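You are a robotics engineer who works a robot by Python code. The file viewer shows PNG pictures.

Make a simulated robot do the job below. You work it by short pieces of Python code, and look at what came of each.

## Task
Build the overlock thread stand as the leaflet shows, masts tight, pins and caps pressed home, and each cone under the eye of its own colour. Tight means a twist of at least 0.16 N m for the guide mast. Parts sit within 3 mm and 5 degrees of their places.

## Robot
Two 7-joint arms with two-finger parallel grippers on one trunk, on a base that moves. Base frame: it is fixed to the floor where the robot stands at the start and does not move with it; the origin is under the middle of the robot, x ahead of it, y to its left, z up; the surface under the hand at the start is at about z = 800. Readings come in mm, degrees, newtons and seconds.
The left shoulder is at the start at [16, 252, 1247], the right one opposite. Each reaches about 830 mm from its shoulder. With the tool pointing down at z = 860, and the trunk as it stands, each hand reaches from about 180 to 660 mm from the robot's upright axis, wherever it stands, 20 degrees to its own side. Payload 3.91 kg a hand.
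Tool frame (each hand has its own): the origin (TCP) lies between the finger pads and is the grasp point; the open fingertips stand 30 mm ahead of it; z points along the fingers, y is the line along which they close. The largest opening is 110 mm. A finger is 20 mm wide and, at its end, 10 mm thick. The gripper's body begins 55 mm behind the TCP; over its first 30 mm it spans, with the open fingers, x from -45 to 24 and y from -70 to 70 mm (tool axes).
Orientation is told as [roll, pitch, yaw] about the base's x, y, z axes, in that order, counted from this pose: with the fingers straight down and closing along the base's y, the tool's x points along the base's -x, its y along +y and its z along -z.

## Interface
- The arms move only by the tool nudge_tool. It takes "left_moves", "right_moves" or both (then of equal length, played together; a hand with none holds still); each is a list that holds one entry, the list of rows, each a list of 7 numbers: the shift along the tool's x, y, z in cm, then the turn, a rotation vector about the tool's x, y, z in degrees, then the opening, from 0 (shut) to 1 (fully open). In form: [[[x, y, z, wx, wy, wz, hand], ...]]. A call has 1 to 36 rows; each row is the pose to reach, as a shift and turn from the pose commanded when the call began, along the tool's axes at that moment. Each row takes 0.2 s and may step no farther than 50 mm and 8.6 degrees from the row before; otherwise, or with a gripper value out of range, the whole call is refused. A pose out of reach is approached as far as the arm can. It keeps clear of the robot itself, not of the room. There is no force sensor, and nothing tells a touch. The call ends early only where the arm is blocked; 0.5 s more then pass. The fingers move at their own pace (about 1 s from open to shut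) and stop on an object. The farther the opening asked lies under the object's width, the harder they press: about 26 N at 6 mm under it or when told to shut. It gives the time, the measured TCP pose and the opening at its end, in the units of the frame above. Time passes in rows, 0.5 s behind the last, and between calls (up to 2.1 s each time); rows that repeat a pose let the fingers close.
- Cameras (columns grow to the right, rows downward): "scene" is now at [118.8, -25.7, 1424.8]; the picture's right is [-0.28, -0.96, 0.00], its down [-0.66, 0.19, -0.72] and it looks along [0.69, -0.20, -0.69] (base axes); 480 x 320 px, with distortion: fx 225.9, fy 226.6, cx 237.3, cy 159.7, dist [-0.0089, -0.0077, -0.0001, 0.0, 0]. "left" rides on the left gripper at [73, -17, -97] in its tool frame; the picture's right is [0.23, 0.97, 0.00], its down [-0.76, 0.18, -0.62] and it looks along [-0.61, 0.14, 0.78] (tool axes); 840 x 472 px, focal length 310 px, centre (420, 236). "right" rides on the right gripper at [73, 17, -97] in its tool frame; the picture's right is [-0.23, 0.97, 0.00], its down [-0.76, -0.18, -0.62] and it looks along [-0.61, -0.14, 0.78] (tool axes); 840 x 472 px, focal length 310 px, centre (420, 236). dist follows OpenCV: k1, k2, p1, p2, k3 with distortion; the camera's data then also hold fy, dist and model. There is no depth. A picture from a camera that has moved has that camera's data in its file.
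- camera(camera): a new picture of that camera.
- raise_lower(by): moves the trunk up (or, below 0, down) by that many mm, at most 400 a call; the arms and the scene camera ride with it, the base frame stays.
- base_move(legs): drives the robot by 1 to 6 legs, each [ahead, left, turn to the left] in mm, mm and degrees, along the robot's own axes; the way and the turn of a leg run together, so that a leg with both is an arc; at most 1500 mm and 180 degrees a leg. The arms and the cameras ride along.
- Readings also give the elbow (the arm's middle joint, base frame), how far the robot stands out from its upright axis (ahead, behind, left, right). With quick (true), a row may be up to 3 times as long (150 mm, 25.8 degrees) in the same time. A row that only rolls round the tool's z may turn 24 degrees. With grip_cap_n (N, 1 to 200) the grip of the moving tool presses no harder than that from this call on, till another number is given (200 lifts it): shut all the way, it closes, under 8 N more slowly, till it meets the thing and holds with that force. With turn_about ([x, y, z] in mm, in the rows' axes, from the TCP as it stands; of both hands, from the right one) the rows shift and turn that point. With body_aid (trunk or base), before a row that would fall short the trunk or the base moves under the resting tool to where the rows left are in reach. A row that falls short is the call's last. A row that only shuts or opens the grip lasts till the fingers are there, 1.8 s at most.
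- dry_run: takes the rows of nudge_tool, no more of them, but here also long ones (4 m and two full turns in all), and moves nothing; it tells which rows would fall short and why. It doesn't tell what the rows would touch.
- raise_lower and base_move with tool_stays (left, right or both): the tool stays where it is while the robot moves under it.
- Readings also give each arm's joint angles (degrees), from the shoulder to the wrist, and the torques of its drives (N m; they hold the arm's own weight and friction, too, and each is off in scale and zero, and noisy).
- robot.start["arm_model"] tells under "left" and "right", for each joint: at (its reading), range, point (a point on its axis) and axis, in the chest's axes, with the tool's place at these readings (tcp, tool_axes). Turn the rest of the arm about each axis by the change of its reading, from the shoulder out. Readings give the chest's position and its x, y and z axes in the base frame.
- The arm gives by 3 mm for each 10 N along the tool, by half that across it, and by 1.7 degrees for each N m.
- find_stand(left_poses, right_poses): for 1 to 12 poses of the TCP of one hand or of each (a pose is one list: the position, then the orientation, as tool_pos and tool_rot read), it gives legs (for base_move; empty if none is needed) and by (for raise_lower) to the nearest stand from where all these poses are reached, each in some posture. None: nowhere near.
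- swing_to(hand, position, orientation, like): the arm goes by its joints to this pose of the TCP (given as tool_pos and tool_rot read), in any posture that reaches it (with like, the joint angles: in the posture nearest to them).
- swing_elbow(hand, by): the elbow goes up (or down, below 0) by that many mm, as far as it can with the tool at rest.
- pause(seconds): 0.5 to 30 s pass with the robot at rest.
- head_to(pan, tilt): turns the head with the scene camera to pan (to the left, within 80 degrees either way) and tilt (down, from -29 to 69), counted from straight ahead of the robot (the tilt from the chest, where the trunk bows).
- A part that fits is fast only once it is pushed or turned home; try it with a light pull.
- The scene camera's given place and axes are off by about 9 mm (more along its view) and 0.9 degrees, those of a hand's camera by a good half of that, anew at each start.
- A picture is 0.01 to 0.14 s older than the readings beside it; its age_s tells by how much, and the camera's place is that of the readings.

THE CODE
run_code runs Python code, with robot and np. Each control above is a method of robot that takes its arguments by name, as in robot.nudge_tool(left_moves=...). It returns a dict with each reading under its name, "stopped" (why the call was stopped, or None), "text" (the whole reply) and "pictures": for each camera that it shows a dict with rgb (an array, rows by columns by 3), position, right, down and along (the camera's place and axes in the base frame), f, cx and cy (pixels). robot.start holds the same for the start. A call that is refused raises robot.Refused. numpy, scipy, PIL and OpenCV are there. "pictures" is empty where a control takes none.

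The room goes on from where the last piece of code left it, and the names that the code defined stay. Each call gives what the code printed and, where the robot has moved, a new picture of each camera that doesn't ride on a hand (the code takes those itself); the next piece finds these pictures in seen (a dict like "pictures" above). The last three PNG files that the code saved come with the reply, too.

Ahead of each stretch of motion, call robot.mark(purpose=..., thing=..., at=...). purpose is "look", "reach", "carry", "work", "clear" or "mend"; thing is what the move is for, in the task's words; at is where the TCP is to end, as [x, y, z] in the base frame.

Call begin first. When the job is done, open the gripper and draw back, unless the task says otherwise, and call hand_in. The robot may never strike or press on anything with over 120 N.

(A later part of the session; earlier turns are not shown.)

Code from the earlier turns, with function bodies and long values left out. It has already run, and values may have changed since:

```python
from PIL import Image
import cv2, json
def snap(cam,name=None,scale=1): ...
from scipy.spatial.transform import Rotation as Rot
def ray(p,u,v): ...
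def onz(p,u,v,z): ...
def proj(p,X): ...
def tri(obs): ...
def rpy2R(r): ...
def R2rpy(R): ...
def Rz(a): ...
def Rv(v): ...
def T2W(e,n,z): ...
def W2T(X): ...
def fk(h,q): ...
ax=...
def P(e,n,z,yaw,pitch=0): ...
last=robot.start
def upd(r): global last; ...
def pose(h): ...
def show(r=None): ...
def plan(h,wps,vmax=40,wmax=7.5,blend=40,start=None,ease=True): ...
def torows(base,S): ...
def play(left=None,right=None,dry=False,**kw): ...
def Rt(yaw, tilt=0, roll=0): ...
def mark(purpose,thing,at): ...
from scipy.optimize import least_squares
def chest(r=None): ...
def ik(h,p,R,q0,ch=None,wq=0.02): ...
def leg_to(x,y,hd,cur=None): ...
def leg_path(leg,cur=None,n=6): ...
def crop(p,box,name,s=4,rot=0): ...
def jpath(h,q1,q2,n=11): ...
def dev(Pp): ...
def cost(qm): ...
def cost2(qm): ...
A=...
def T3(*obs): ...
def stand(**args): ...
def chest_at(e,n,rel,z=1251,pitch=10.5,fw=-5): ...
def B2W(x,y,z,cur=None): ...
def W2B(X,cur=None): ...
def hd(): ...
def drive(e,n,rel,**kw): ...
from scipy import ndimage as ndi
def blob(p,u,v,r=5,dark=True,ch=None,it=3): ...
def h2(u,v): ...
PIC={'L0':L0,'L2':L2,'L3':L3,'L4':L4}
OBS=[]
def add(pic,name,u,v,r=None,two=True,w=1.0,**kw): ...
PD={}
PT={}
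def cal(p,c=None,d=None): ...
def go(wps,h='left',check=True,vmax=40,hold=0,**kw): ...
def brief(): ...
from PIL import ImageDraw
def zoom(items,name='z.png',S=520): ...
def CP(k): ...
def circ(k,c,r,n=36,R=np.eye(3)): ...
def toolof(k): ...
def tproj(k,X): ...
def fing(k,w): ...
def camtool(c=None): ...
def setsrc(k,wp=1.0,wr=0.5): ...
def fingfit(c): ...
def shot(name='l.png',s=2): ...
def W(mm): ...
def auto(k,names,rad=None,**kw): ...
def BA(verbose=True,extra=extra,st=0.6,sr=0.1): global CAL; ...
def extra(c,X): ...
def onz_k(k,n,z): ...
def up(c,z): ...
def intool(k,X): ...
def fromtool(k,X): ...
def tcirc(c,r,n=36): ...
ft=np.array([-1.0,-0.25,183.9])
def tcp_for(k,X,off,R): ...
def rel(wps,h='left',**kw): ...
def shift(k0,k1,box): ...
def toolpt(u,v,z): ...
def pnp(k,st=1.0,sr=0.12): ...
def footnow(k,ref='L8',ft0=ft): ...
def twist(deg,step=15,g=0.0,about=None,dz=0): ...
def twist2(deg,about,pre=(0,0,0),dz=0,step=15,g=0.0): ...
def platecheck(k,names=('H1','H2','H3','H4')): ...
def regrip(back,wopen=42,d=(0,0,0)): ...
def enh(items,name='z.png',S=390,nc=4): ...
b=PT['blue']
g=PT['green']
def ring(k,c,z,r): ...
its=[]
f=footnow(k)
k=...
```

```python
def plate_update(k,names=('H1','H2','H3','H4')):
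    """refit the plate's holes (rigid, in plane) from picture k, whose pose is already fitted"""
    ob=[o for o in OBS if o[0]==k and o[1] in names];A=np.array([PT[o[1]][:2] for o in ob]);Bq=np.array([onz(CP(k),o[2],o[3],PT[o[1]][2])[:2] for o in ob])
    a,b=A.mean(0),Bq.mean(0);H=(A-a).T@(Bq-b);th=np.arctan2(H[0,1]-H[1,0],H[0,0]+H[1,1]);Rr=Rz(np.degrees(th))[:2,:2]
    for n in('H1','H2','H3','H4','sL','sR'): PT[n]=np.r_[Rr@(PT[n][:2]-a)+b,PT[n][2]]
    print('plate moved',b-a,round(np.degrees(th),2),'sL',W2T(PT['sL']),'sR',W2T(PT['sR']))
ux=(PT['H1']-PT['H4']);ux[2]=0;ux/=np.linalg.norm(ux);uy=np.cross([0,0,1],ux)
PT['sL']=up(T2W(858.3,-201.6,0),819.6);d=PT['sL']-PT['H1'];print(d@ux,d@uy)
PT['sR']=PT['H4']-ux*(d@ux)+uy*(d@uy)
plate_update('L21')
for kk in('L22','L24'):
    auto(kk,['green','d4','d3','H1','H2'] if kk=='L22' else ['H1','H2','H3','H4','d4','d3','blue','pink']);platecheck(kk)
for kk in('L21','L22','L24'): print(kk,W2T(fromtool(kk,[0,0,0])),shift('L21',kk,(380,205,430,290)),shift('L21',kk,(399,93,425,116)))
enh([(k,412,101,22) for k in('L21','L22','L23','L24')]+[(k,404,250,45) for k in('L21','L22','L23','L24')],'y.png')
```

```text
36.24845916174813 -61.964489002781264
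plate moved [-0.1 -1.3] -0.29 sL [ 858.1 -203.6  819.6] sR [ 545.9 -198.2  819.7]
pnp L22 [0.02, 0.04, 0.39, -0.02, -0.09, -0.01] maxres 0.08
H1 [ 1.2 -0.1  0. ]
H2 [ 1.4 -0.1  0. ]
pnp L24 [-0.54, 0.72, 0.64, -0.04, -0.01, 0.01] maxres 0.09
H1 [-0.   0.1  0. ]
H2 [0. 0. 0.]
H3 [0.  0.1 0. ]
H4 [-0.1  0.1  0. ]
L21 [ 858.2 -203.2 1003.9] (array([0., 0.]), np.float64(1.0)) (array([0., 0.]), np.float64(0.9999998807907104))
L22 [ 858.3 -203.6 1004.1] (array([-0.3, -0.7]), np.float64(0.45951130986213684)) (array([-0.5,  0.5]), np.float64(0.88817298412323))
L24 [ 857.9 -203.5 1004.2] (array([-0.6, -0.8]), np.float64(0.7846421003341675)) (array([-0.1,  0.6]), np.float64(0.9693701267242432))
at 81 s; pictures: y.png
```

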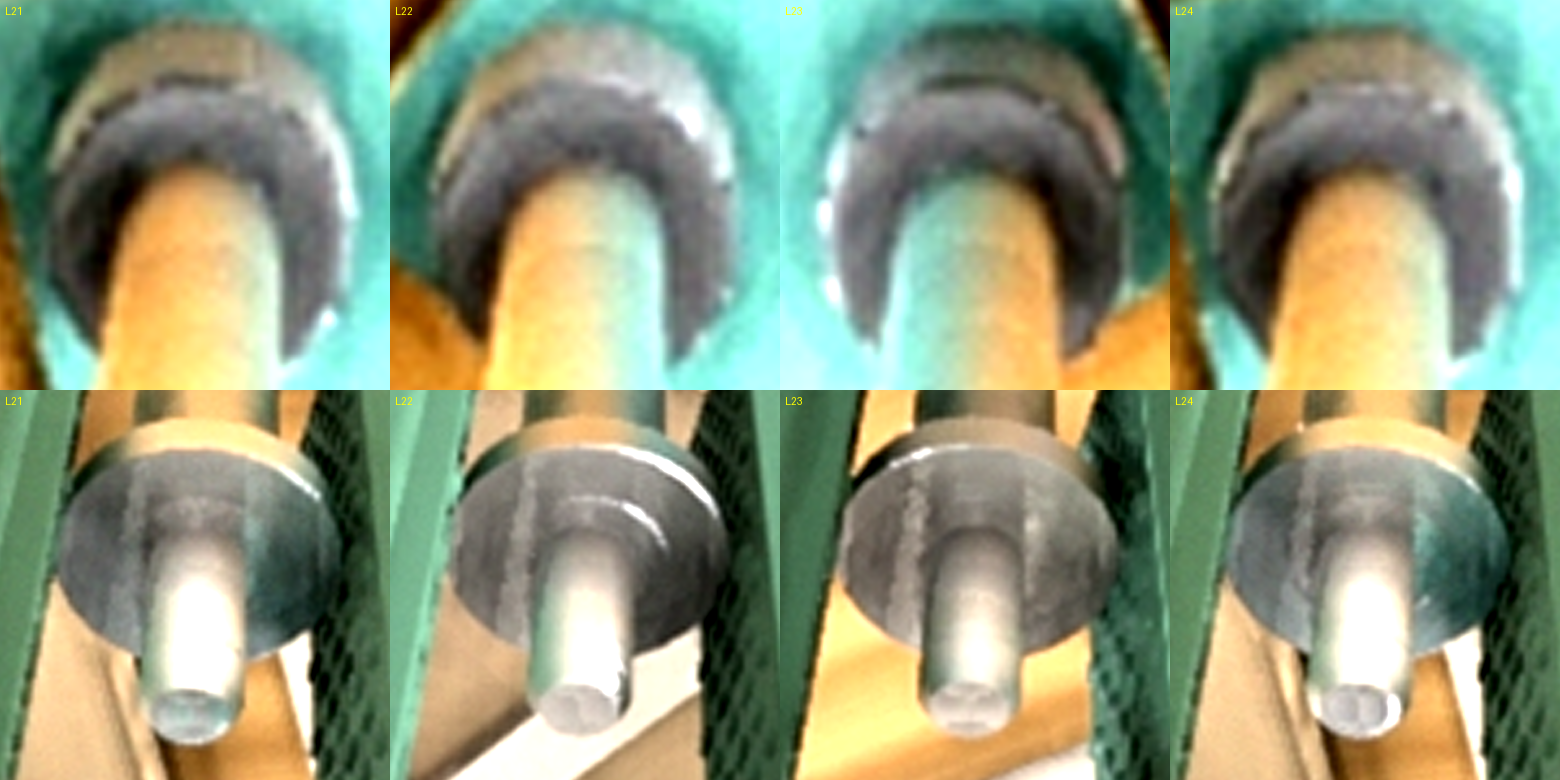

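```python
def edgeprof(k,u0,u1,v0,v1):
    g=PIC[k]['rgb'].astype(float)[v0:v1,u0:u1].mean(1);return g
def tipv(k):
    # lower outline of the peg's tip, and upper outline of the collar
    g=PIC[k]['rgb'].astype(float)
    out=[]
    for (u0,u1,v0,v1) in((400,406,278,296),(402,408,205,220)):
        p=g[v0:v1,u0:u1].mean(1);d=np.linalg.norm(np.gradient(p,axis=0),axis=1);i=np.argmax(d[1:-1])+1
        out.append(v0+i+0.5*(d[i-1]-d[i+1])/(d[i-1]-2*d[i]+d[i+1]))
    return np.round(out,2)
ks=['L6','L7','L8','L12','L13','L14','L15','L16','L17','L18','L19','L20','L21','L22','L23','L24']
tip0=tipv('L8')[0];ct=camtool();tipT=intool('L6',up(PT['m2c'],1013.6));uvt=proj(ct,tipT);a=ft-[0,0,22];uvf=proj(ct,a)
for kk in ks:
    dv=tipv(kk)[0]-tip0;d,_=shift('L8',kk,(399,93,425,116));p=CP(kk)
    o,r1=ray(p,uvt[0]-0.2*dv,uvt[1]+dv);_,r2=ray(p,*(uvf+d));Lm=a[2]-tipT[2]
    xt=PIC[kk]['tool'][1][:,0].copy();xt[2]=0
    s1=(r1@xt)/r1[2];s2=(r2@xt)/r2[2]
    # s1*(z-oz)=s2*(z-Lm-oz)
    z=o[2]-s2*Lm/(s1-s2)
    print(kk,tipv(kk),d,'tip z',round(z,1),'tcp z',round(fromtool(kk,[0,0,0])[2],1),kk in PD)
```

```text
L6 [283.1 214.9] [ 0.  -0.1] tip z 1013.8 tcp z 991.1 True
L7 [283.3 214.9] [ 0.  -0.1] tip z 1073.0 tcp z 1050.6 True
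L8 [283.7 214.9] [0. 0.] tip z 1042.2 tcp z 1019.8 True
L12 [285.6 214.9] [ 0.3 -0.2] tip z 1032.2 tcp z 1008.6 True
L13 [283.8 217.3] [ 0.3 -2.4] tip z 1031.9 tcp z 1008.4 True
L14 [284.8 217.5] [-0.2  1.5] tip z 1029.6 tcp z 1006.9 True
L15 [279.5 216.3] [-0.3  1.7] tip z 1022.0 tcp z 1005.3 True
L16 [291.4 216.2] [-0.7  2.1] tip z 1029.7 tcp z 1004.8 True
L17 [281.  216.4] [-0.1  1.6] tip z 1022.3 tcp z 1004.0 False
L18 [278.9 216.5] [-0.4  2.6] tip z 1021.2 tcp z 1004.2 True
L19 [293.2 217.4] [-0.3 -1.2] tip z 1032.6 tcp z 1004.4 True
L20 [286.8 211.5] [ 0.4 -0.3] tip z 1028.1 tcp z 1003.7 False
L21 [286.9 221.2] [ 0.4 -0.6] tip z 1029.1 tcp z 1003.9 True
L22 [293.2 217.3] [-0.1 -0.4] tip z 1031.6 tcp z 1004.1 True
L23 [285.1 211. ] [-0.  -0.3] tip z 1026.4 tcp z 1004.0 False
L24 [285.2 218.1] [0.2 0.3] tip z 1027.6 tcp z 1004.2 True
at 81 s; pictures: none, as the robot has not moved
```

```python
def edgefit(k,model,x0,half=2.5,iters=4,cam=None,prior=None,sig=0.6):
    """model(x)->(N,3) ordered 3D points on outline(s) with tangents; fits x to colour edges"""
    g=np.stack([ndi.gaussian_filter(PIC[k]['rgb'][...,c].astype(float),sig) for c in range(3)],-1);p=cam or CP(k);x=np.array(x0,float)
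    def pj(X):
        Y=(X-p['position'])@np.array([p['right'],p['down'],p['along']]).T;return Y[:,:2]/Y[:,2:]*p['f']+[p['cx'],p['cy']]
    for it in range(iters):
        X,Tn=model(x);uv=pj(X);t=pj(X+0.05*Tn)-uv;t/=np.linalg.norm(t,axis=1)[:,None];nm=np.c_[-t[:,1],t[:,0]]
        hh=half if it<iters-1 else min(half,1.5);s=np.arange(-hh-.25,hh+.26,.125);Q=uv[:,None]+s[None,:,None]*nm[:,None]
        V=np.stack([ndi.map_coordinates(g[...,c],[Q[...,1],Q[...,0]],order=3,prefilter=False) for c in range(3)],-1)
        D=np.linalg.norm(V[:,4:]-V[:,:-4],axis=2);i=D.argmax(1);E=uv+s[2:-2][i][:,None]*nm;m=D.max(1)
        w=np.clip(m/np.percentile(m,60),0,1)*((i>0)&(i<D.shape[1]-1))
        def f(y): return np.r_[((pj(model(y)[0])-E)*nm).sum(1)*w/0.3,prior(y) if prior else []]
        so=least_squares(f,x,loss='cauchy');x=so.x
    return x,E[w>.3],pj(model(x)[0])
def arc(c,r,a0,a1,n=40):
    a=np.radians(np.linspace(a0,a1,n));return np.array(c)+r*np.c_[np.cos(a),np.sin(a),0*a],np.c_[-np.sin(a),np.cos(a),0*a]
def cat(*L): return np.vstack([l[0] for l in L]),np.vstack([l[1] for l in L])
its=[];cT=intool('L6',PT['m2c']);uvc=proj(ct,cT)
guess=dict(L6=0,L8=0,L12=0,L13=0.3,L14=1.3,L15=7.2,L16=7.7,L18=7.7,L19=2.6,L21=2.6,L22=2,L24=1.8)
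ref=None
for kk,dv in guess.items():
    c0=toolpt(uvc[0]-.2*dv,uvc[1]+dv,cT[2])
    mod=lambda x:cat(arc([x[0],x[1],cT[2]-1],12,-65,65),arc([x[0],x[1],cT[2]-1],12,115,150,12),arc([x[0],x[1],cT[2]-1],12,-150,-115,12))
    x,E,M=edgefit(kk,mod,c0[:2],cam=ct);uv=proj(ct,[x[0],x[1],cT[2]-1])
    d,_=shift('L8',kk,(399,93,425,116));p=CP(kk);o,r1=ray(p,*uv);_,r2=ray(p,*(uvf+d));Lm=a[2]-cT[2]+1
    xt=PIC[kk]['tool'][1][:,0].copy();xt[2]=0;s1=(r1@xt)/r1[2];s2=(r2@xt)/r2[2];z=o[2]-s2*Lm/(s1-s2)
    print(kk,uv,'collar z',round(z,1),'tcp z',round(fromtool(kk,[0,0,0])[2],1))
    if kk in('L6','L14','L18','L21','L22','L24'): its.append((kk,404,245,42,[E,M]))
zoom(its)
```

```text
L6 [404.9 241.6] collar z 996.1 tcp z 991.1
L8 [404.8 241.5] collar z 1023.8 tcp z 1019.8
L12 [404.8 241.7] collar z 1012.9 tcp z 1008.6
L13 [405.2 243.4] collar z 1015.7 tcp z 1008.4
L14 [403.7 243.8] collar z 1012.4 tcp z 1006.9
L15 [404.2 250.5] collar z 1013.5 tcp z 1005.3
L16 [401.7 248.7] collar z 1012.5 tcp z 1004.8
L18 [402.4 249.2] collar z 1012.4 tcp z 1004.2
L19 [404.7 245.5] collar z 1012.2 tcp z 1004.4
L21 [403.6 244.6] collar z 1012.0 tcp z 1003.9
L22 [403.8 244.8] collar z 1010.4 tcp z 1004.1
L24 [403.7 244.4] collar z 1011.0 tcp z 1004.2
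at 81 s; pictures: z.png
```

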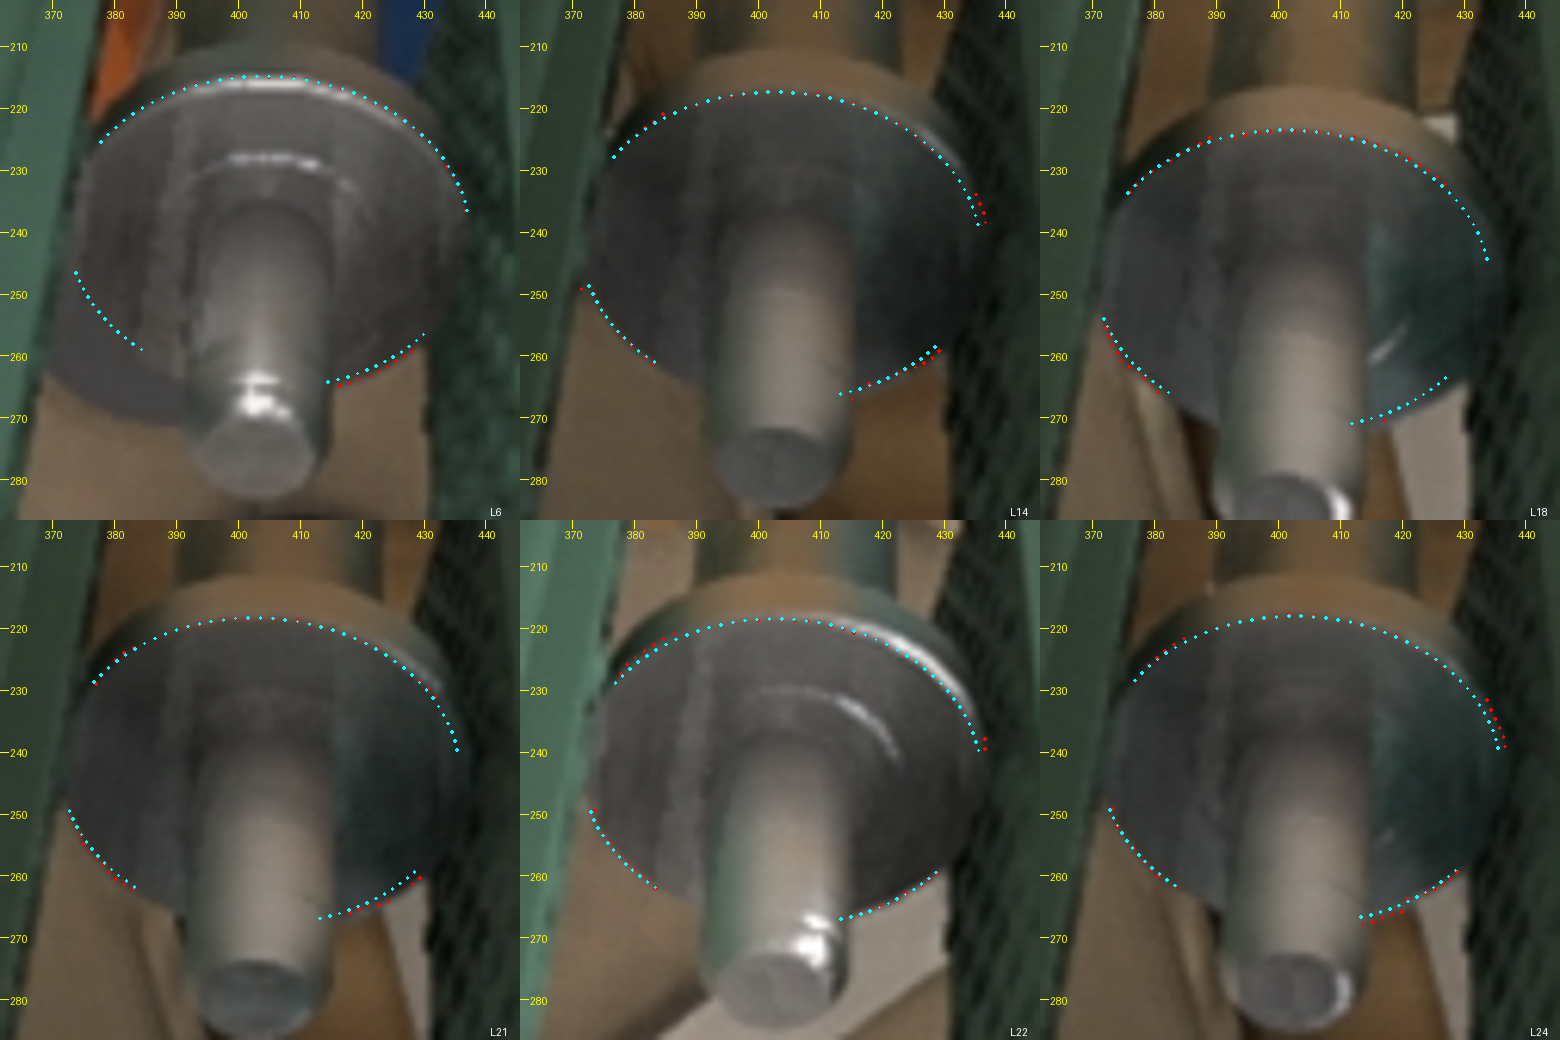

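```python
R3=snap('right','r.png',2)
rel([((0,0,6),0,3)])
k=shot(s=1)
auto(k,['H1','H2','H3','H4','d4','d3','blue','pink']);platecheck(k)
print(W2T(fromtool(k,[0,0,0])),shift('L24',k,(380,205,430,290)))
```

```text
t 82.3 stop None baseT [892.4 434.3] -13.8 | T [ 858.4 -200.5 1004.4] [0.1, -0.1, 53.4] w 23.0 
   q [94.8, 6.8, -88.7, 39.0, 86.1, -86.3, -158.9] tau [31.43, 1.62, 4.57, 0.48, -0.26, 0.0, -0.26] elb [1060.4   32.4 1219.3]
picture L25 given-derived [ 2.2 -1.3  0.4]
moved L25 H1 0.2 3.5
moved L25 H2 -0.2 3.0
pnp L25 [-0.16, -0.85, 0.26, 0.02, -0.07, -0.05] maxres 0.14
H1 [0.6 3.1 0. ]
H2 [0.4 2.4 0. ]
H3 [0.4 1.7 0. ]
H4 [0.3 1.  0. ]
[ 858.4 -201.3 1004.7] (array([ 0.4, -0.1]), np.float64(0.8747142553329468))
at 82 s; pictures: scene, r.png, l.png
```

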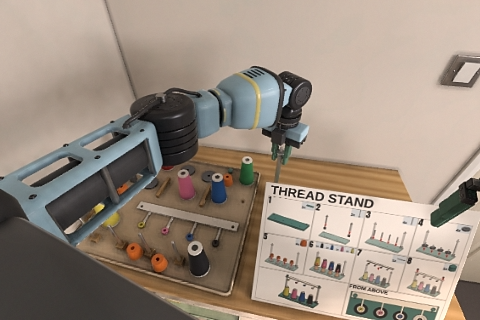

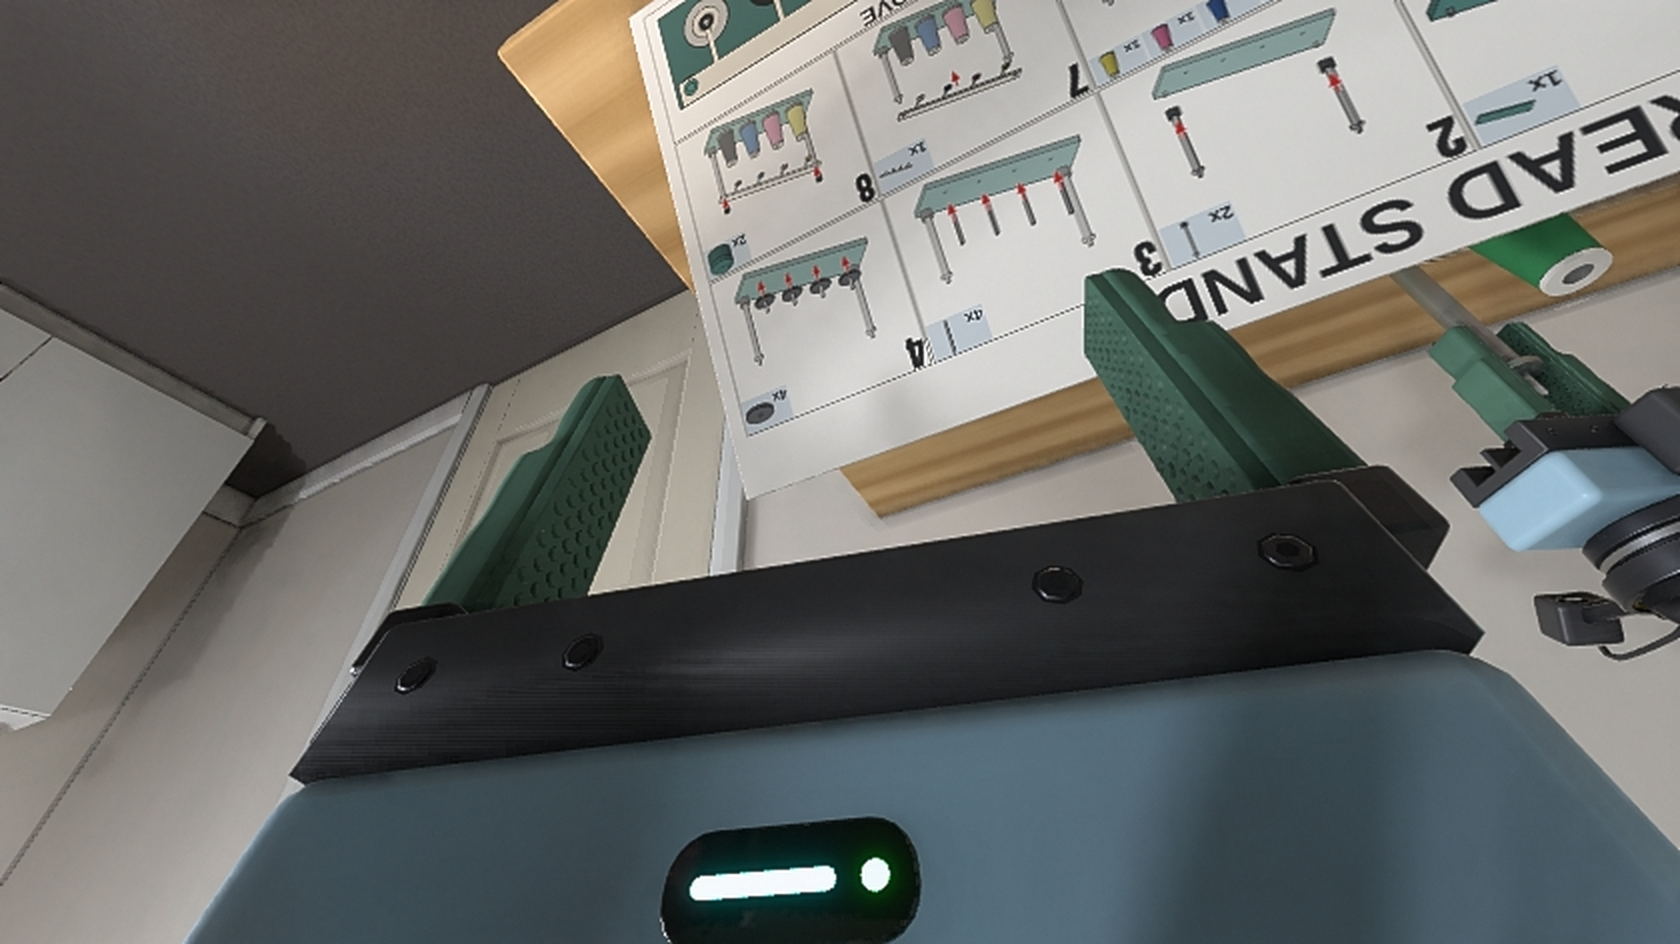

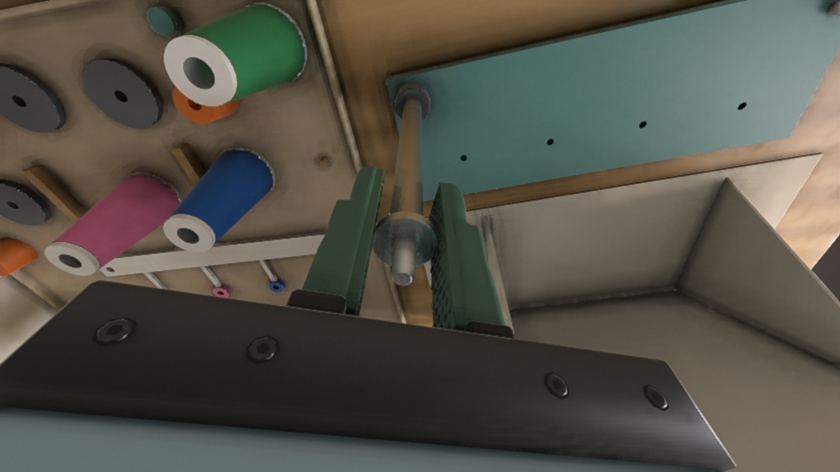

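```python
rel([((0,0,-4.3),0,3)])
def radial(k,f,z,A,r0=14):
    g=np.stack([ndi.gaussian_filter(PIC[k]['rgb'][...,c].astype(float),0.5) for c in range(3)],-1);ct=camtool();rs=np.arange(r0-2.2,r0+2.0,0.05);out=[];img=[]
    for a in np.radians(A):
        X=np.c_[f[0]+rs*np.cos(a),f[1]+rs*np.sin(a),0*rs+z];Y=(X-ct['position'])@np.array([ct['right'],ct['down'],ct['along']]).T;uv=Y[:,:2]/Y[:,2:]*309.6+[419.5,235.5]
        V=np.stack([ndi.map_coordinates(g[...,c],[uv[:,1],uv[:,0]],order=3,prefilter=False) for c in range(3)],-1);img.append(V)
        D=np.linalg.norm(V[8:]-V[:-8],axis=1)**4;out.append((rs[4:-4]*D).sum()/D.sum())
    return np.array(out),np.array(img)
import matplotlib;matplotlib.use('Agg');import matplotlib.pyplot as plt
A=np.arange(-85,86,1.5);ks=['L7','L8','L13','L14','L15','L16','L17','L18','L19','L20','L21','L22','L23','L24','L25']
fig,ax=plt.subplots(len(ks),1,figsize=(12,14),sharex=True)
for kk,x in zip(ks,ax):
    f=footnow(kk);r,_=radial(kk,f,f[2],A);r-=ndi.gaussian_filter1d(r,10,mode='nearest');x.plot(A,r);x.set_ylim(-.5,.5);x.set_ylabel(kk);x.grid()
    print(kk,[(N,round(abs(c),2),round(np.degrees(np.angle(c))/N,1)) for N in(10,12,14,16,18,20) for c in[2*np.mean(r*np.exp(1j*N*np.radians(A)))] if abs(c)>0.05])
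plt.tight_layout();plt.savefig('z.png',dpi=80)
```

```text
t 83.2 stop None baseT [892.4 434.2] -13.8 | T [ 859.  -203.1 1003.9] [0.1, 0.0, 53.4] w 23.0 
   q [94.6, 6.2, -88.5, 37.6, 86.0, -86.0, -159.8] tau [27.34, 1.57, 3.43, 1.1, -0.14, 0.3, -0.2] elb [1055.5   34.1 1215.7]
Traceback (most recent call last):
  File "code58", line 10, in <module>
    import matplotlib;matplotlib.use('Agg');import matplotlib.pyplot as plt
    ^^^^^^^^^^^^^^^^^
ModuleNotFoundError: No module named 'matplotlib'
at 83 s; pictures: scene
```

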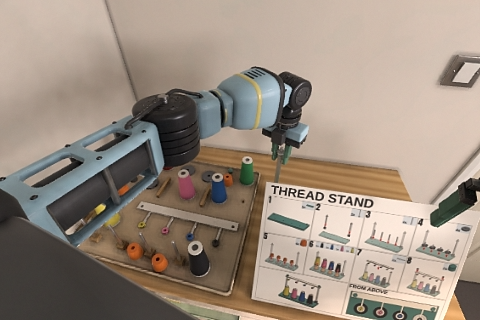

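```python
A=np.arange(-85,86,1.5);ks=['L7','L8','L13','L14','L15','L16','L17','L18','L19','L20','L21','L22','L23','L24','L25']
o=Image.new('RGB',(1200,90*len(ks)))
for i,kk in enumerate(ks):
    f=footnow(kk);r,img=radial(kk,f,f[2],A);r-=ndi.gaussian_filter1d(r,10,mode='nearest')
    im=img.transpose(1,0,2)[::-1];im=(im-im.min((0,1)))/(im.max((0,1))-im.min((0,1)))*255
    t=Image.fromarray(im.astype(np.uint8)).resize((1200,88));d=ImageDraw.Draw(t);d.text((3,3),kk,fill='red');d.line([(1200*(j+.5)/len(A),44-60*x) for j,x in enumerate(r)],fill='red');o.paste(t,(0,90*i))
    print(kk,[(N,float(round(abs(c),2)),float(round(np.degrees(np.angle(c))/N,1))) for N in(10,12,14,16,18,20) for c in[2*np.mean(r*np.exp(1j*N*np.radians(A)))] if abs(c)>0.06])
o.save('z.png')
```

```text
L7 [(10, 0.08, -15.2), (12, 0.24, -3.7)]
L8 [(10, 0.23, 16.1), (12, 0.17, -1.6), (14, 0.13, -10.5), (18, 0.08, 4.7), (20, 0.16, -6.4)]
L13 [(10, 0.08, -14.1), (12, 0.17, -0.2), (14, 0.11, -4.2), (16, 0.07, -11.2), (18, 0.11, -1.4), (20, 0.1, -8.0)]
L14 [(10, 0.1, 8.0), (12, 0.23, -0.4), (14, 0.08, -6.2)]
L15 [(10, 0.19, -14.5), (12, 0.08, -0.6), (14, 0.15, -11.4), (16, 0.07, 10.6)]
L16 [(10, 0.17, 9.9), (12, 0.14, 12.8), (14, 0.15, 12.0), (16, 0.13, 1.6), (18, 0.09, 2.8), (20, 0.07, 2.0)]
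L17 [(12, 0.27, -11.4), (14, 0.08, 4.8), (20, 0.07, -0.7)]
L18 [(10, 0.06, 4.4), (14, 0.1, 10.3)]
L19 [(10, 0.13, -1.0), (12, 0.18, 2.6), (14, 0.07, -10.5)]
L20 [(10, 0.09, -16.0), (14, 0.09, 3.4), (16, 0.08, -8.3), (20, 0.06, -1.5)]
L21 [(12, 0.14, 5.7), (14, 0.07, 3.9), (16, 0.07, -7.0)]
L22 [(12, 0.24, 0.4), (16, 0.1, -10.8)]
L23 [(10, 0.12, 0.2), (12, 0.19, 1.4), (14, 0.17, -0.4), (16, 0.13, 8.7), (18, 0.2, 2.0), (20, 0.12, -7.4)]
L24 [(10, 0.1, 14.8), (12, 0.15, 0.9), (14, 0.09, 1.0), (16, 0.11, 8.5), (20, 0.08, -7.7)]
L25 [(10, 0.11, 7.7), (12, 0.16, -0.6), (14, 0.09, -4.1), (16, 0.06, 10.1), (20, 0.06, -7.5)]
at 83 s; pictures: z.png
```

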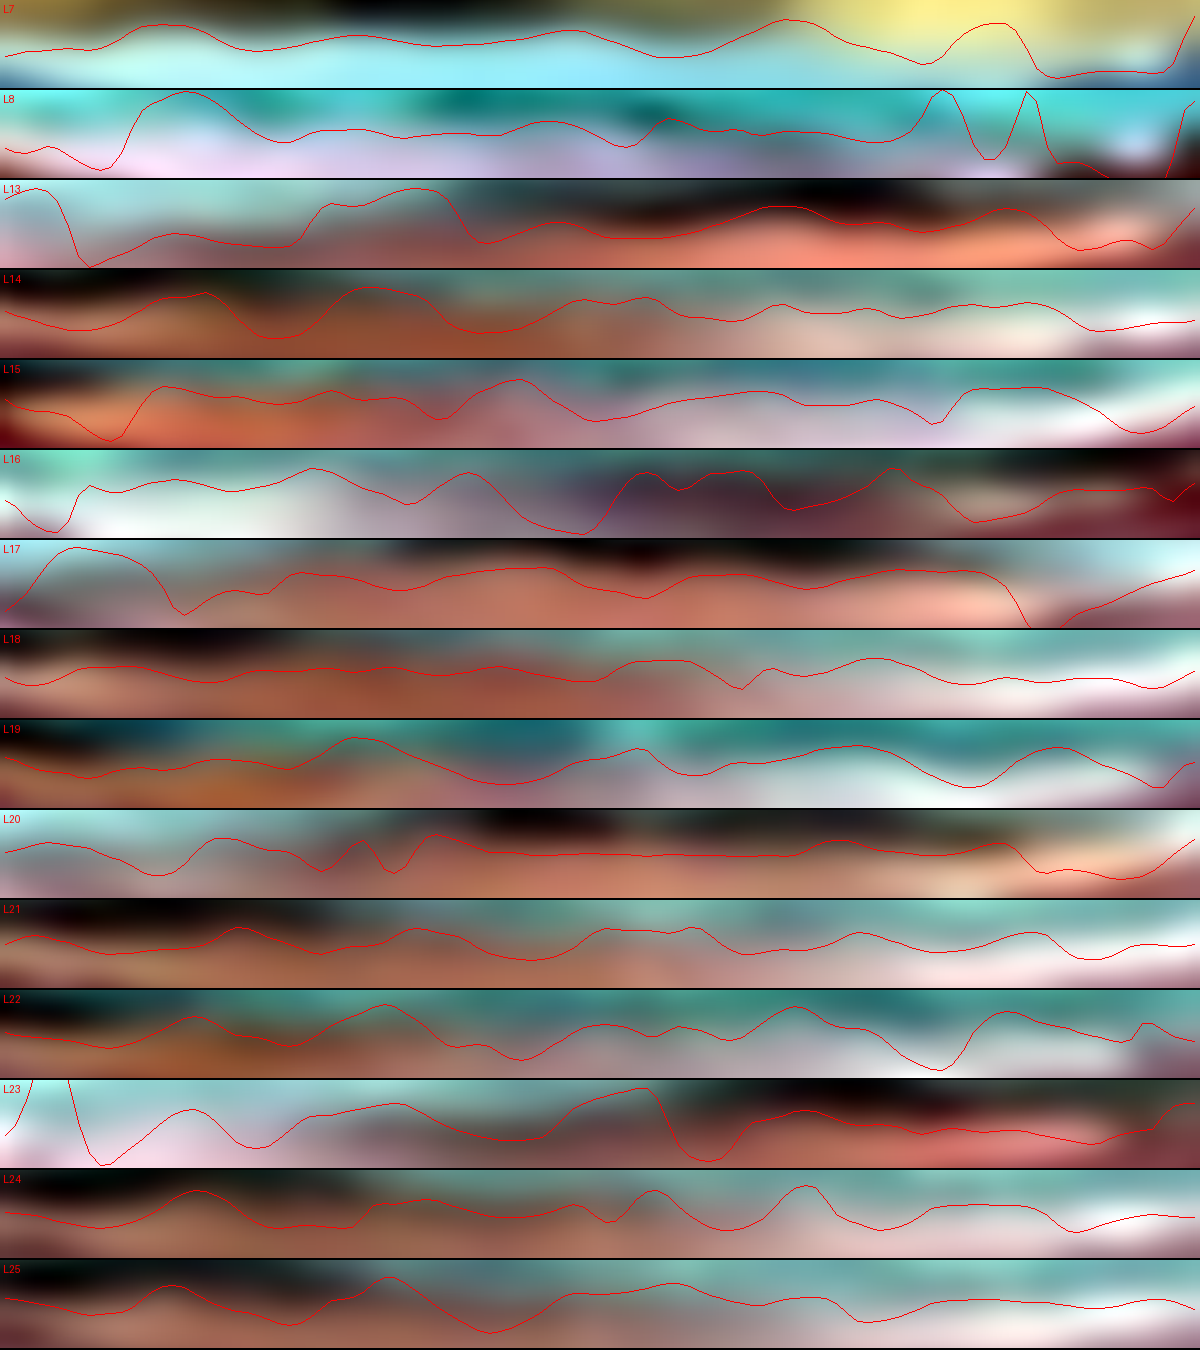

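```python
def phase(k):
    f=footnow(k);r,_=radial(k,f,f[2],A);r-=ndi.gaussian_filter1d(r,10,mode='nearest');r=np.clip(r,-.35,.35);c=2*np.mean(r*np.exp(12j*np.radians(A)));return float(round(abs(c),2)),float(round(np.degrees(np.angle(c))/12,1))
def collarz(k,dv=2):
    c0=toolpt(uvc[0]-.2*dv,uvc[1]+dv,cT[2])
    mod=lambda x:cat(arc([x[0],x[1],cT[2]-1],12,-65,65),arc([x[0],x[1],cT[2]-1],12,115,150,12),arc([x[0],x[1],cT[2]-1],12,-150,-115,12))
    x,E,M=edgefit(k,mod,c0[:2],cam=ct,half=3.5);uv=proj(ct,[x[0],x[1],cT[2]-1])
    d,_=shift('L8',k,(399,93,425,116));p=CP(k);o,r1=ray(p,*uv);_,r2=ray(p,*(uvf+d));Lm=(ft[2]-22)-cT[2]+1
    xt=PIC[k]['tool'][1][:,0].copy();xt[2]=0;s1=(r1@xt)/r1[2];s2=(r2@xt)/r2[2];return uv,round(o[2]-s2*Lm/(s1-s2),1)
R4=snap('right','r.png',1)
regrip(322,d=(0,0,0))
k=shot(s=1);f=footnow(k);print(f,phase(k))
for i in range(3):
    twist2(107,[f[0]*0.5,0,0],dz=0.35,step=18)
    k=shot(s=1);print('phase',phase(k))
    if last['left_joint torques'][6]<-0.38: break
R5=snap('right','r.png',1)
zoom([(R4,760,182,25),(R5,760,182,25)])
```

```text
t 88.3 stop None baseT [892.4 434.2] -13.8 | T [ 858.9 -202.4 1005.2] [-0.1, 0.1, 15.5] w 23.0 
   q [94.5, 6.4, -87.8, 38.1, 85.2, -86.4, 162.6] tau [23.42, 1.11, 2.37, 1.17, 0.2, 0.2, -0.21] elb [1059.1   34.4 1216.3]
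picture L26 given-derived [ 0.7 -0.3  1.9]
[ -0.3   0.5 183.9] (0.11, -6.7)
t 90.2 stop None baseT [892.4 434.2] -13.8 | T [ 858.6 -202.5 1004.8] [-0.1, 0.1, -92.1] w 23.0 
   q [95.2, 6.5, -89.8, 38.2, 87.2, -85.7, 55.2] tau [20.72, -0.03, 3.17, 1.69, 0.71, -0.02, -0.36] elb [1057.5   30.8 1221.3]
picture L27 given-derived [ 1.7 -2.   0.9]
phase (0.09, -6.5)
t 91.9 stop None baseT [892.4 434.2] -13.8 | T [ 859.4 -201.4 1004. ] [0.0, 0.2, 161.7] w 23.1 
   q [94.8, 6.6, -88.3, 38.5, 85.7, -86.4, -50.9] tau [22.66, -0.47, 3.21, 1.84, 0.55, -0.21, -0.5] elb [1059.7   31.9 1216. ]
picture L28 given-derived [ 0.5 -3.   0.2]
phase (0.14, -13.1)
at 92 s; pictures: scene, l.png, r.png, z.png
```

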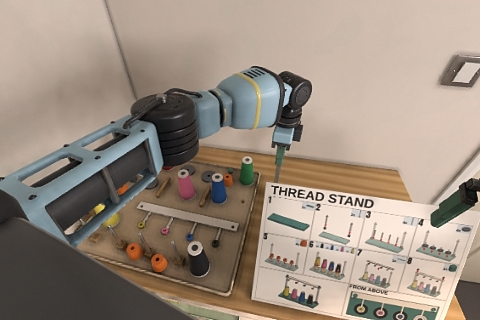

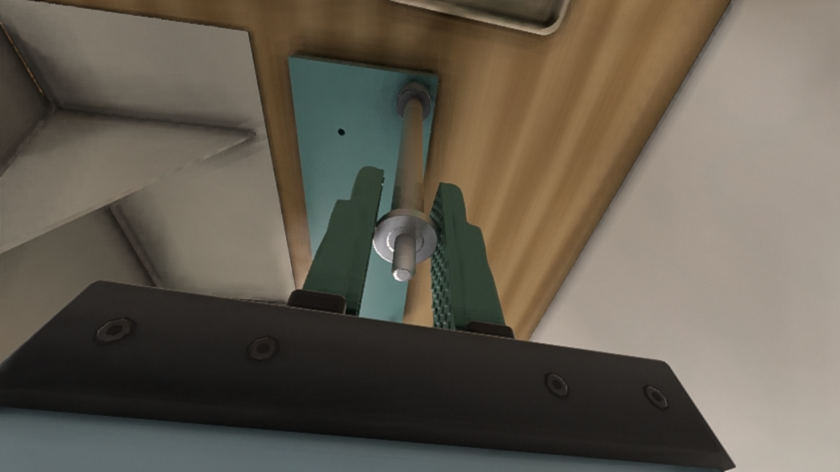

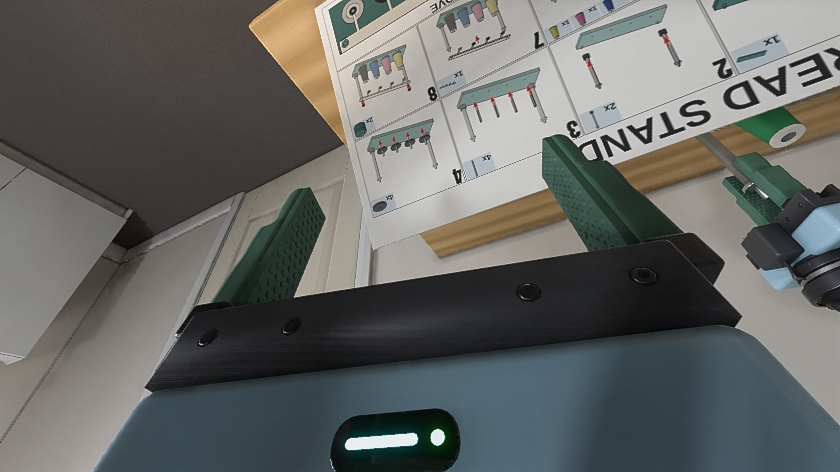

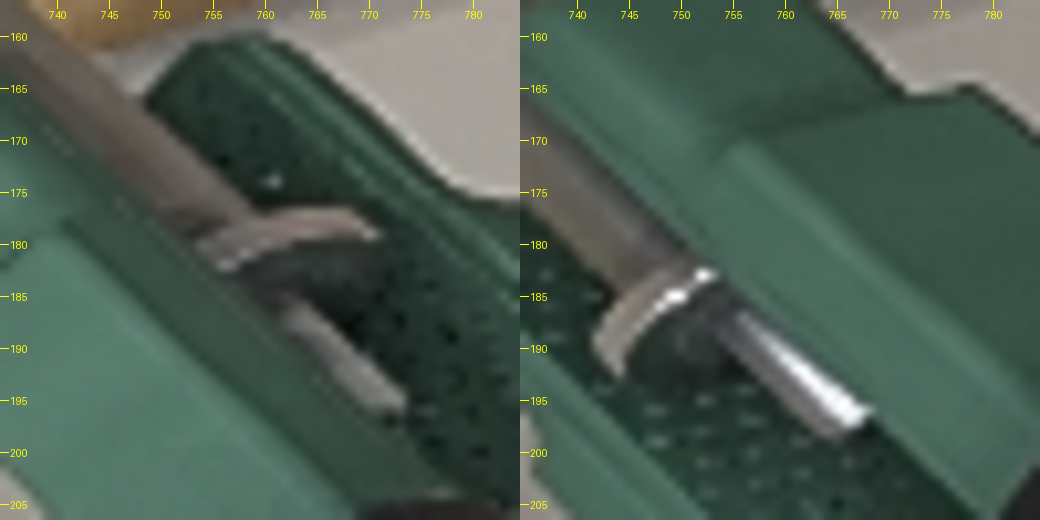

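```python
twist2(20,[0,0,0],step=8)
k=shot(s=1);print('phase',phase(k))
enh([(kk,412,101,22) for kk in('L26','L27','L28',k)],'y.png')
```

```text
t 93.1 stop None baseT [892.4 434.2] -13.8 | T [ 859.7 -203.4 1003.8] [0.0, 0.0, 141.6] w 23.1 
   q [95.6, 6.9, -90.4, 39.0, 87.7, -85.6, -70.8] tau [21.96, -0.41, 2.81, 1.78, 0.65, -0.41, -0.55] elb [1060.9   29.9 1222.1]
picture L29 given-derived [ 2.  -0.5  1.1]
phase (0.07, -14.1)
at 93 s; pictures: scene, l.png, y.png
```

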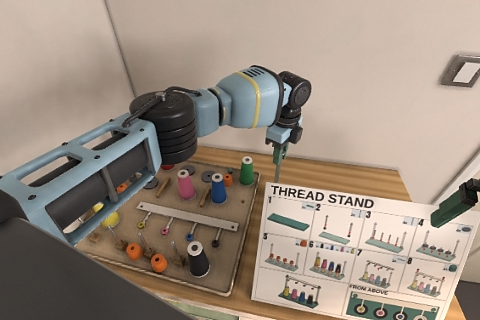

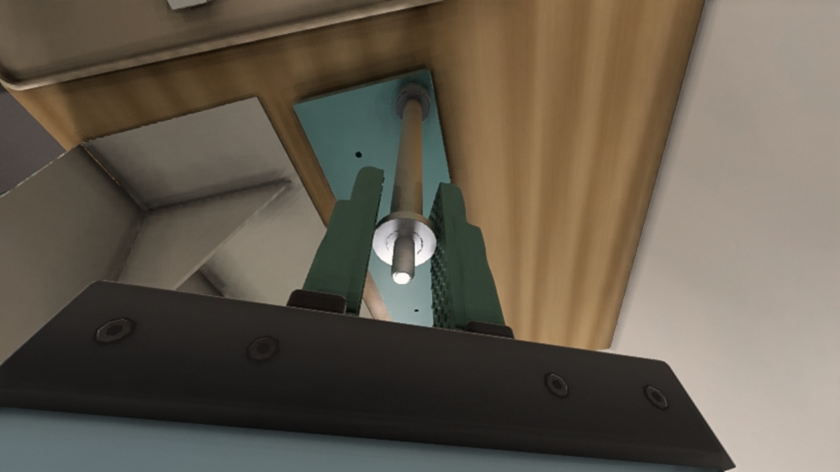

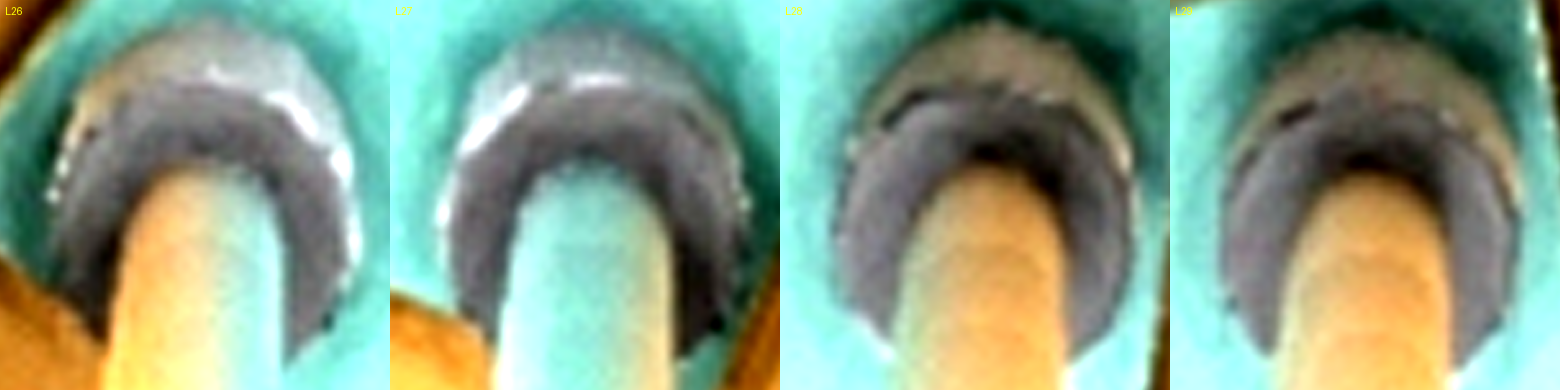

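```python
plate_update('L25')
p=cal(PIC['L29'])
for n,uv in(('H1',(358,154)),('H4',(416,310))):
    u,v=blob(PIC['L29'],*uv,3);print(n,W2T(onz(p,u,v,819.6)),W2T(PT[n]))
rs=[upd(robot.pause(seconds=0.5))['left_joint torques'][6]];print(rs)
```

```text
plate moved [0.8 1.9] 0.49 sL [ 859.1 -200.3  819.6] sR [ 546.8 -197.5  819.7]
H1 [ 823.5 -140.9  819.6] [ 823.4 -138.   819.5]
H4 [ 584.6 -137.4  819.6] [ 583.6 -135.8  819.7]
[-0.51]
at 94 s; pictures: scene
```

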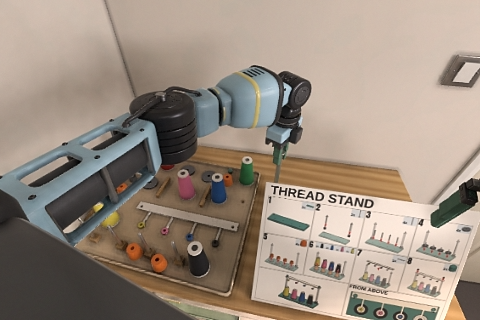

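```python
print('table far corner',W2T(onz(CP('L4'),*h2(1400,66),801)),W2T(onz(CP('L4'),*h2(1027,652),801)),W2T(onz(CP('L4'),*h2(1140,475),801)))
print('wall foot',W2T(onz(CP('L3'),*h2(1300,55),0)),W2T(onz(CP('L3'),*h2(1335,0),0)),W2T(onz(CP('L0'),*h2(900,550),0)),W2T(onz(CP('L0'),*h2(1080,615),0)))
print('m1',W2T(onz(CP('L2'),*h2(1383,566),1013.6)),W2T(onz(CP('L2'),*h2(1338,392),818)),W2T(onz(CP('L3'),*h2(1457,592),818)))
X,e=tri([(CP('L2'),*h2(1338,392)),(CP('L3'),*h2(1457,592))]);print(W2T(X),e)
for y in(-20,):
    q,er,pts=ik('left',T2W(1378,-188,1070),Rt(y),np.array([95,30,-89,55,86,-88,100.]));print(q,er,W2T(pts[3]),W2T(pts[1]))
crop(PIC['L4'],(480,0,840,360),'a.png',3)
```

```text
table far corner [1451.9  143.4  801. ] [1449. -436.  801.] [1450.7 -169.2  801. ]
wall foot [1444.8   89.6    0. ] [1453.5  160.3    0. ] [1438.3  745.8    0. ] [1458.  1396.7    0. ]
m1 [1368.  -179.4 1013.6] [1378.5 -188.   818. ] [1372.1 -183.6  818. ]
[1400.6 -205.6  802.4] [0.8, 0.8]
[ 99.7  64.9 -86.1  55.2  87.9 -92.4  85.8] 0.004017877873940429 [1371.8  120.4 1248.4] [1133.1  354.2 1248.7]
at 94 s; pictures: a.png
```

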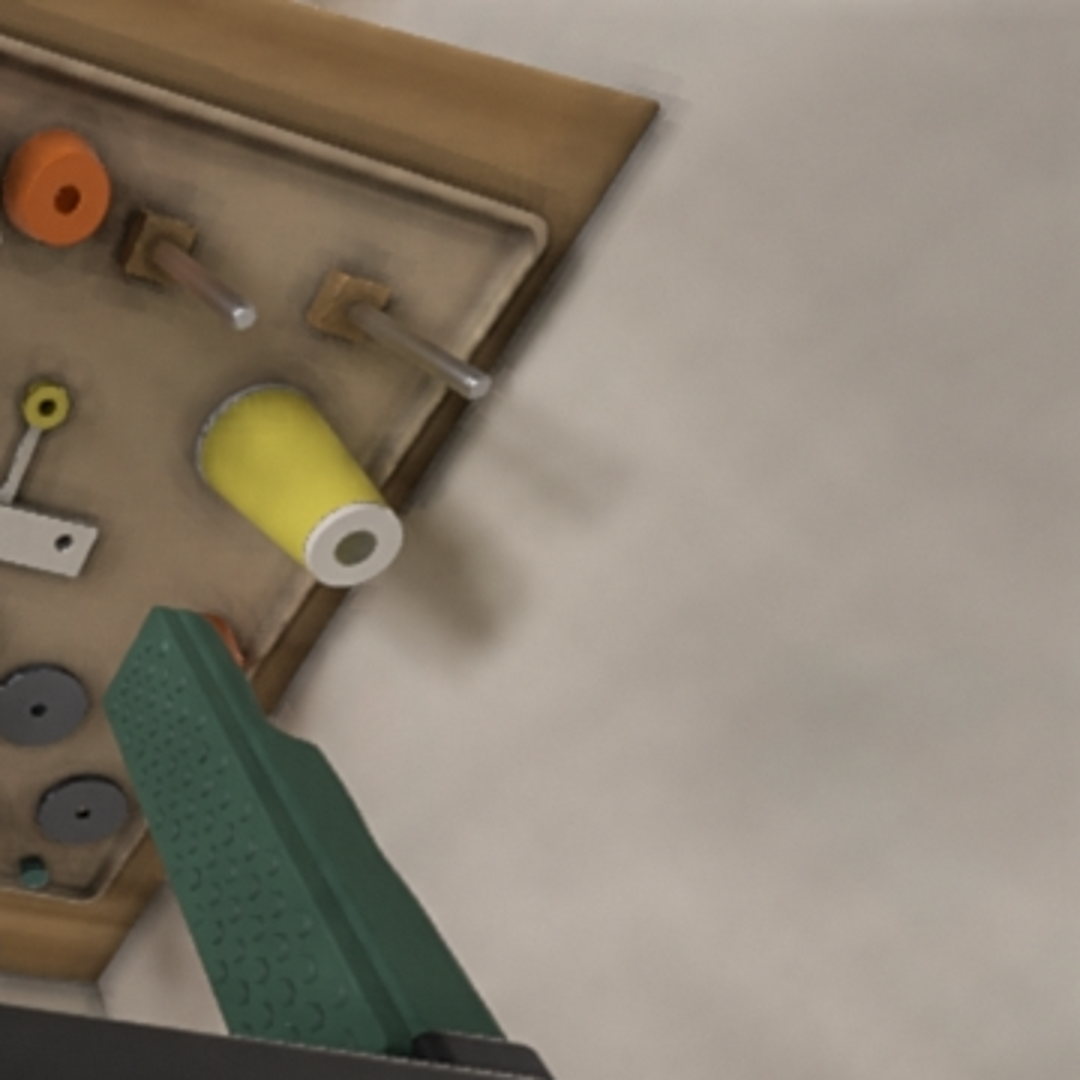

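```python
def elbow_worst(S,ch=None):
    cp,C=ch or chest();sh=cp+C@np.array([20,252,0.]);o=[]
    for p,R,g in S:
        w=p-190*R[:,2];d=w-sh;D=np.linalg.norm(d);u=d/D;a=(334**2-309**2+D*D)/(2*D);r=np.sqrt(max(334**2-a*a,0));c=sh+a*u
        ue=W2T(u)[0];o.append(W2T(c)[0]+r*np.sqrt(1-ue*ue))
    return round(max(o))
def yaw(): return last['left_tool_rot'][2]
p,R=pose('left')
mark('clear','guide mast',p+[0,0,70])
wps=[(p,R,W(44),1),(p+[0,0,0.5],R,W(44),0.4),(p+[0,0,70],Rz(20)@R,W(44),30)]
wps2=[(T2W(1000,-200,1095),Rt(-140),W(44),45),(T2W(1180,-205,1095),Rt(-75),W(44),45),(T2W(1365,-188,1080),Rt(-15),W(44),45)]
S=plan('left',wps+wps2);print(len(S),elbow_worst(S))
go(wps)
mark('reach','guide mast',T2W(1372,-185,990))
go(wps2)
k=shot()
```

```text
30 1372
t 96.2 stop None baseT [892.4 434.2] -13.8 | T [ 860.3 -202.4 1073. ] [0.2, 0.1, 161.4] w 43.9 
   q [101.0, 7.8, -87.2, 41.2, 88.0, -92.1, -49.9] tau [23.64, 1.72, 3.25, 0.89, 0.05, 0.2, -0.23] elb [1065.9   28.4 1252.5]
DRY: left hand would fall short: row 25, 26 (row 25: joint 7 at its end (1 is at the shoulder); short by 6.0 mm and 95.0 degrees; another posture of the arm reaches the last pose; with body_aid the robot looks for a place from which the rows are in reach)
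Traceback (most recent call last):
  File "code64", line 16, in <module>
    go(wps2)
    ~~^^^^^^
  File "code21", line 7, in go
    if 'every row' not in r['text']: print('DRY:',r['text'][:600]);raise RuntimeError('not in reach')
                                                                   ^^^^^^^^^^^^^^^^^^^^^^^^^^^^^^^^^^
RuntimeError: not in reach
at 96 s; pictures: scene
```

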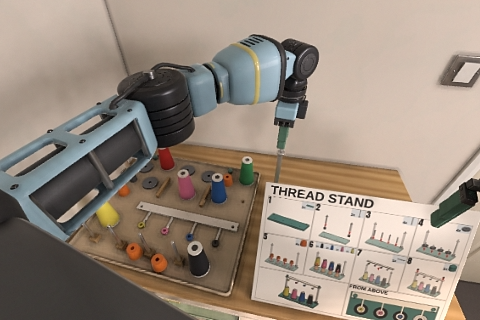

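```python
def torows(base,S):
    p0,R0=base;out=[];prev=np.zeros(3)
    for p,R,g in S:
        w=Rot.from_matrix(R0.T@R).as_rotvec(degrees=True);a=np.linalg.norm(w)
        if a>1e-6:
            w2=w/a*(a-360)
            if np.linalg.norm(w2-prev)<np.linalg.norm(w-prev): w=w2
        prev=w;out.append([*map(float,R0.T@(p-p0)/10),*map(float,w),float(np.clip(g,0,1))])
    return out
go(wps2)
k=shot()
```

```text
t 101.8 stop None baseT [892.4 434.2] -13.8 | T [1364.  -189.7 1077.8] [0.2, 0.4, -15.1] w 43.9 
   q [102.2, 64.0, -89.1, 55.9, 89.6, -92.7, 92.2] tau [15.68, 0.57, 4.13, 1.34, 0.17, 0.22, -0.28] elb [1368.4  121.6 1255.5]
picture L30 given-derived [1.2 0.9 0.4]
at 102 s; pictures: scene, l.png
```

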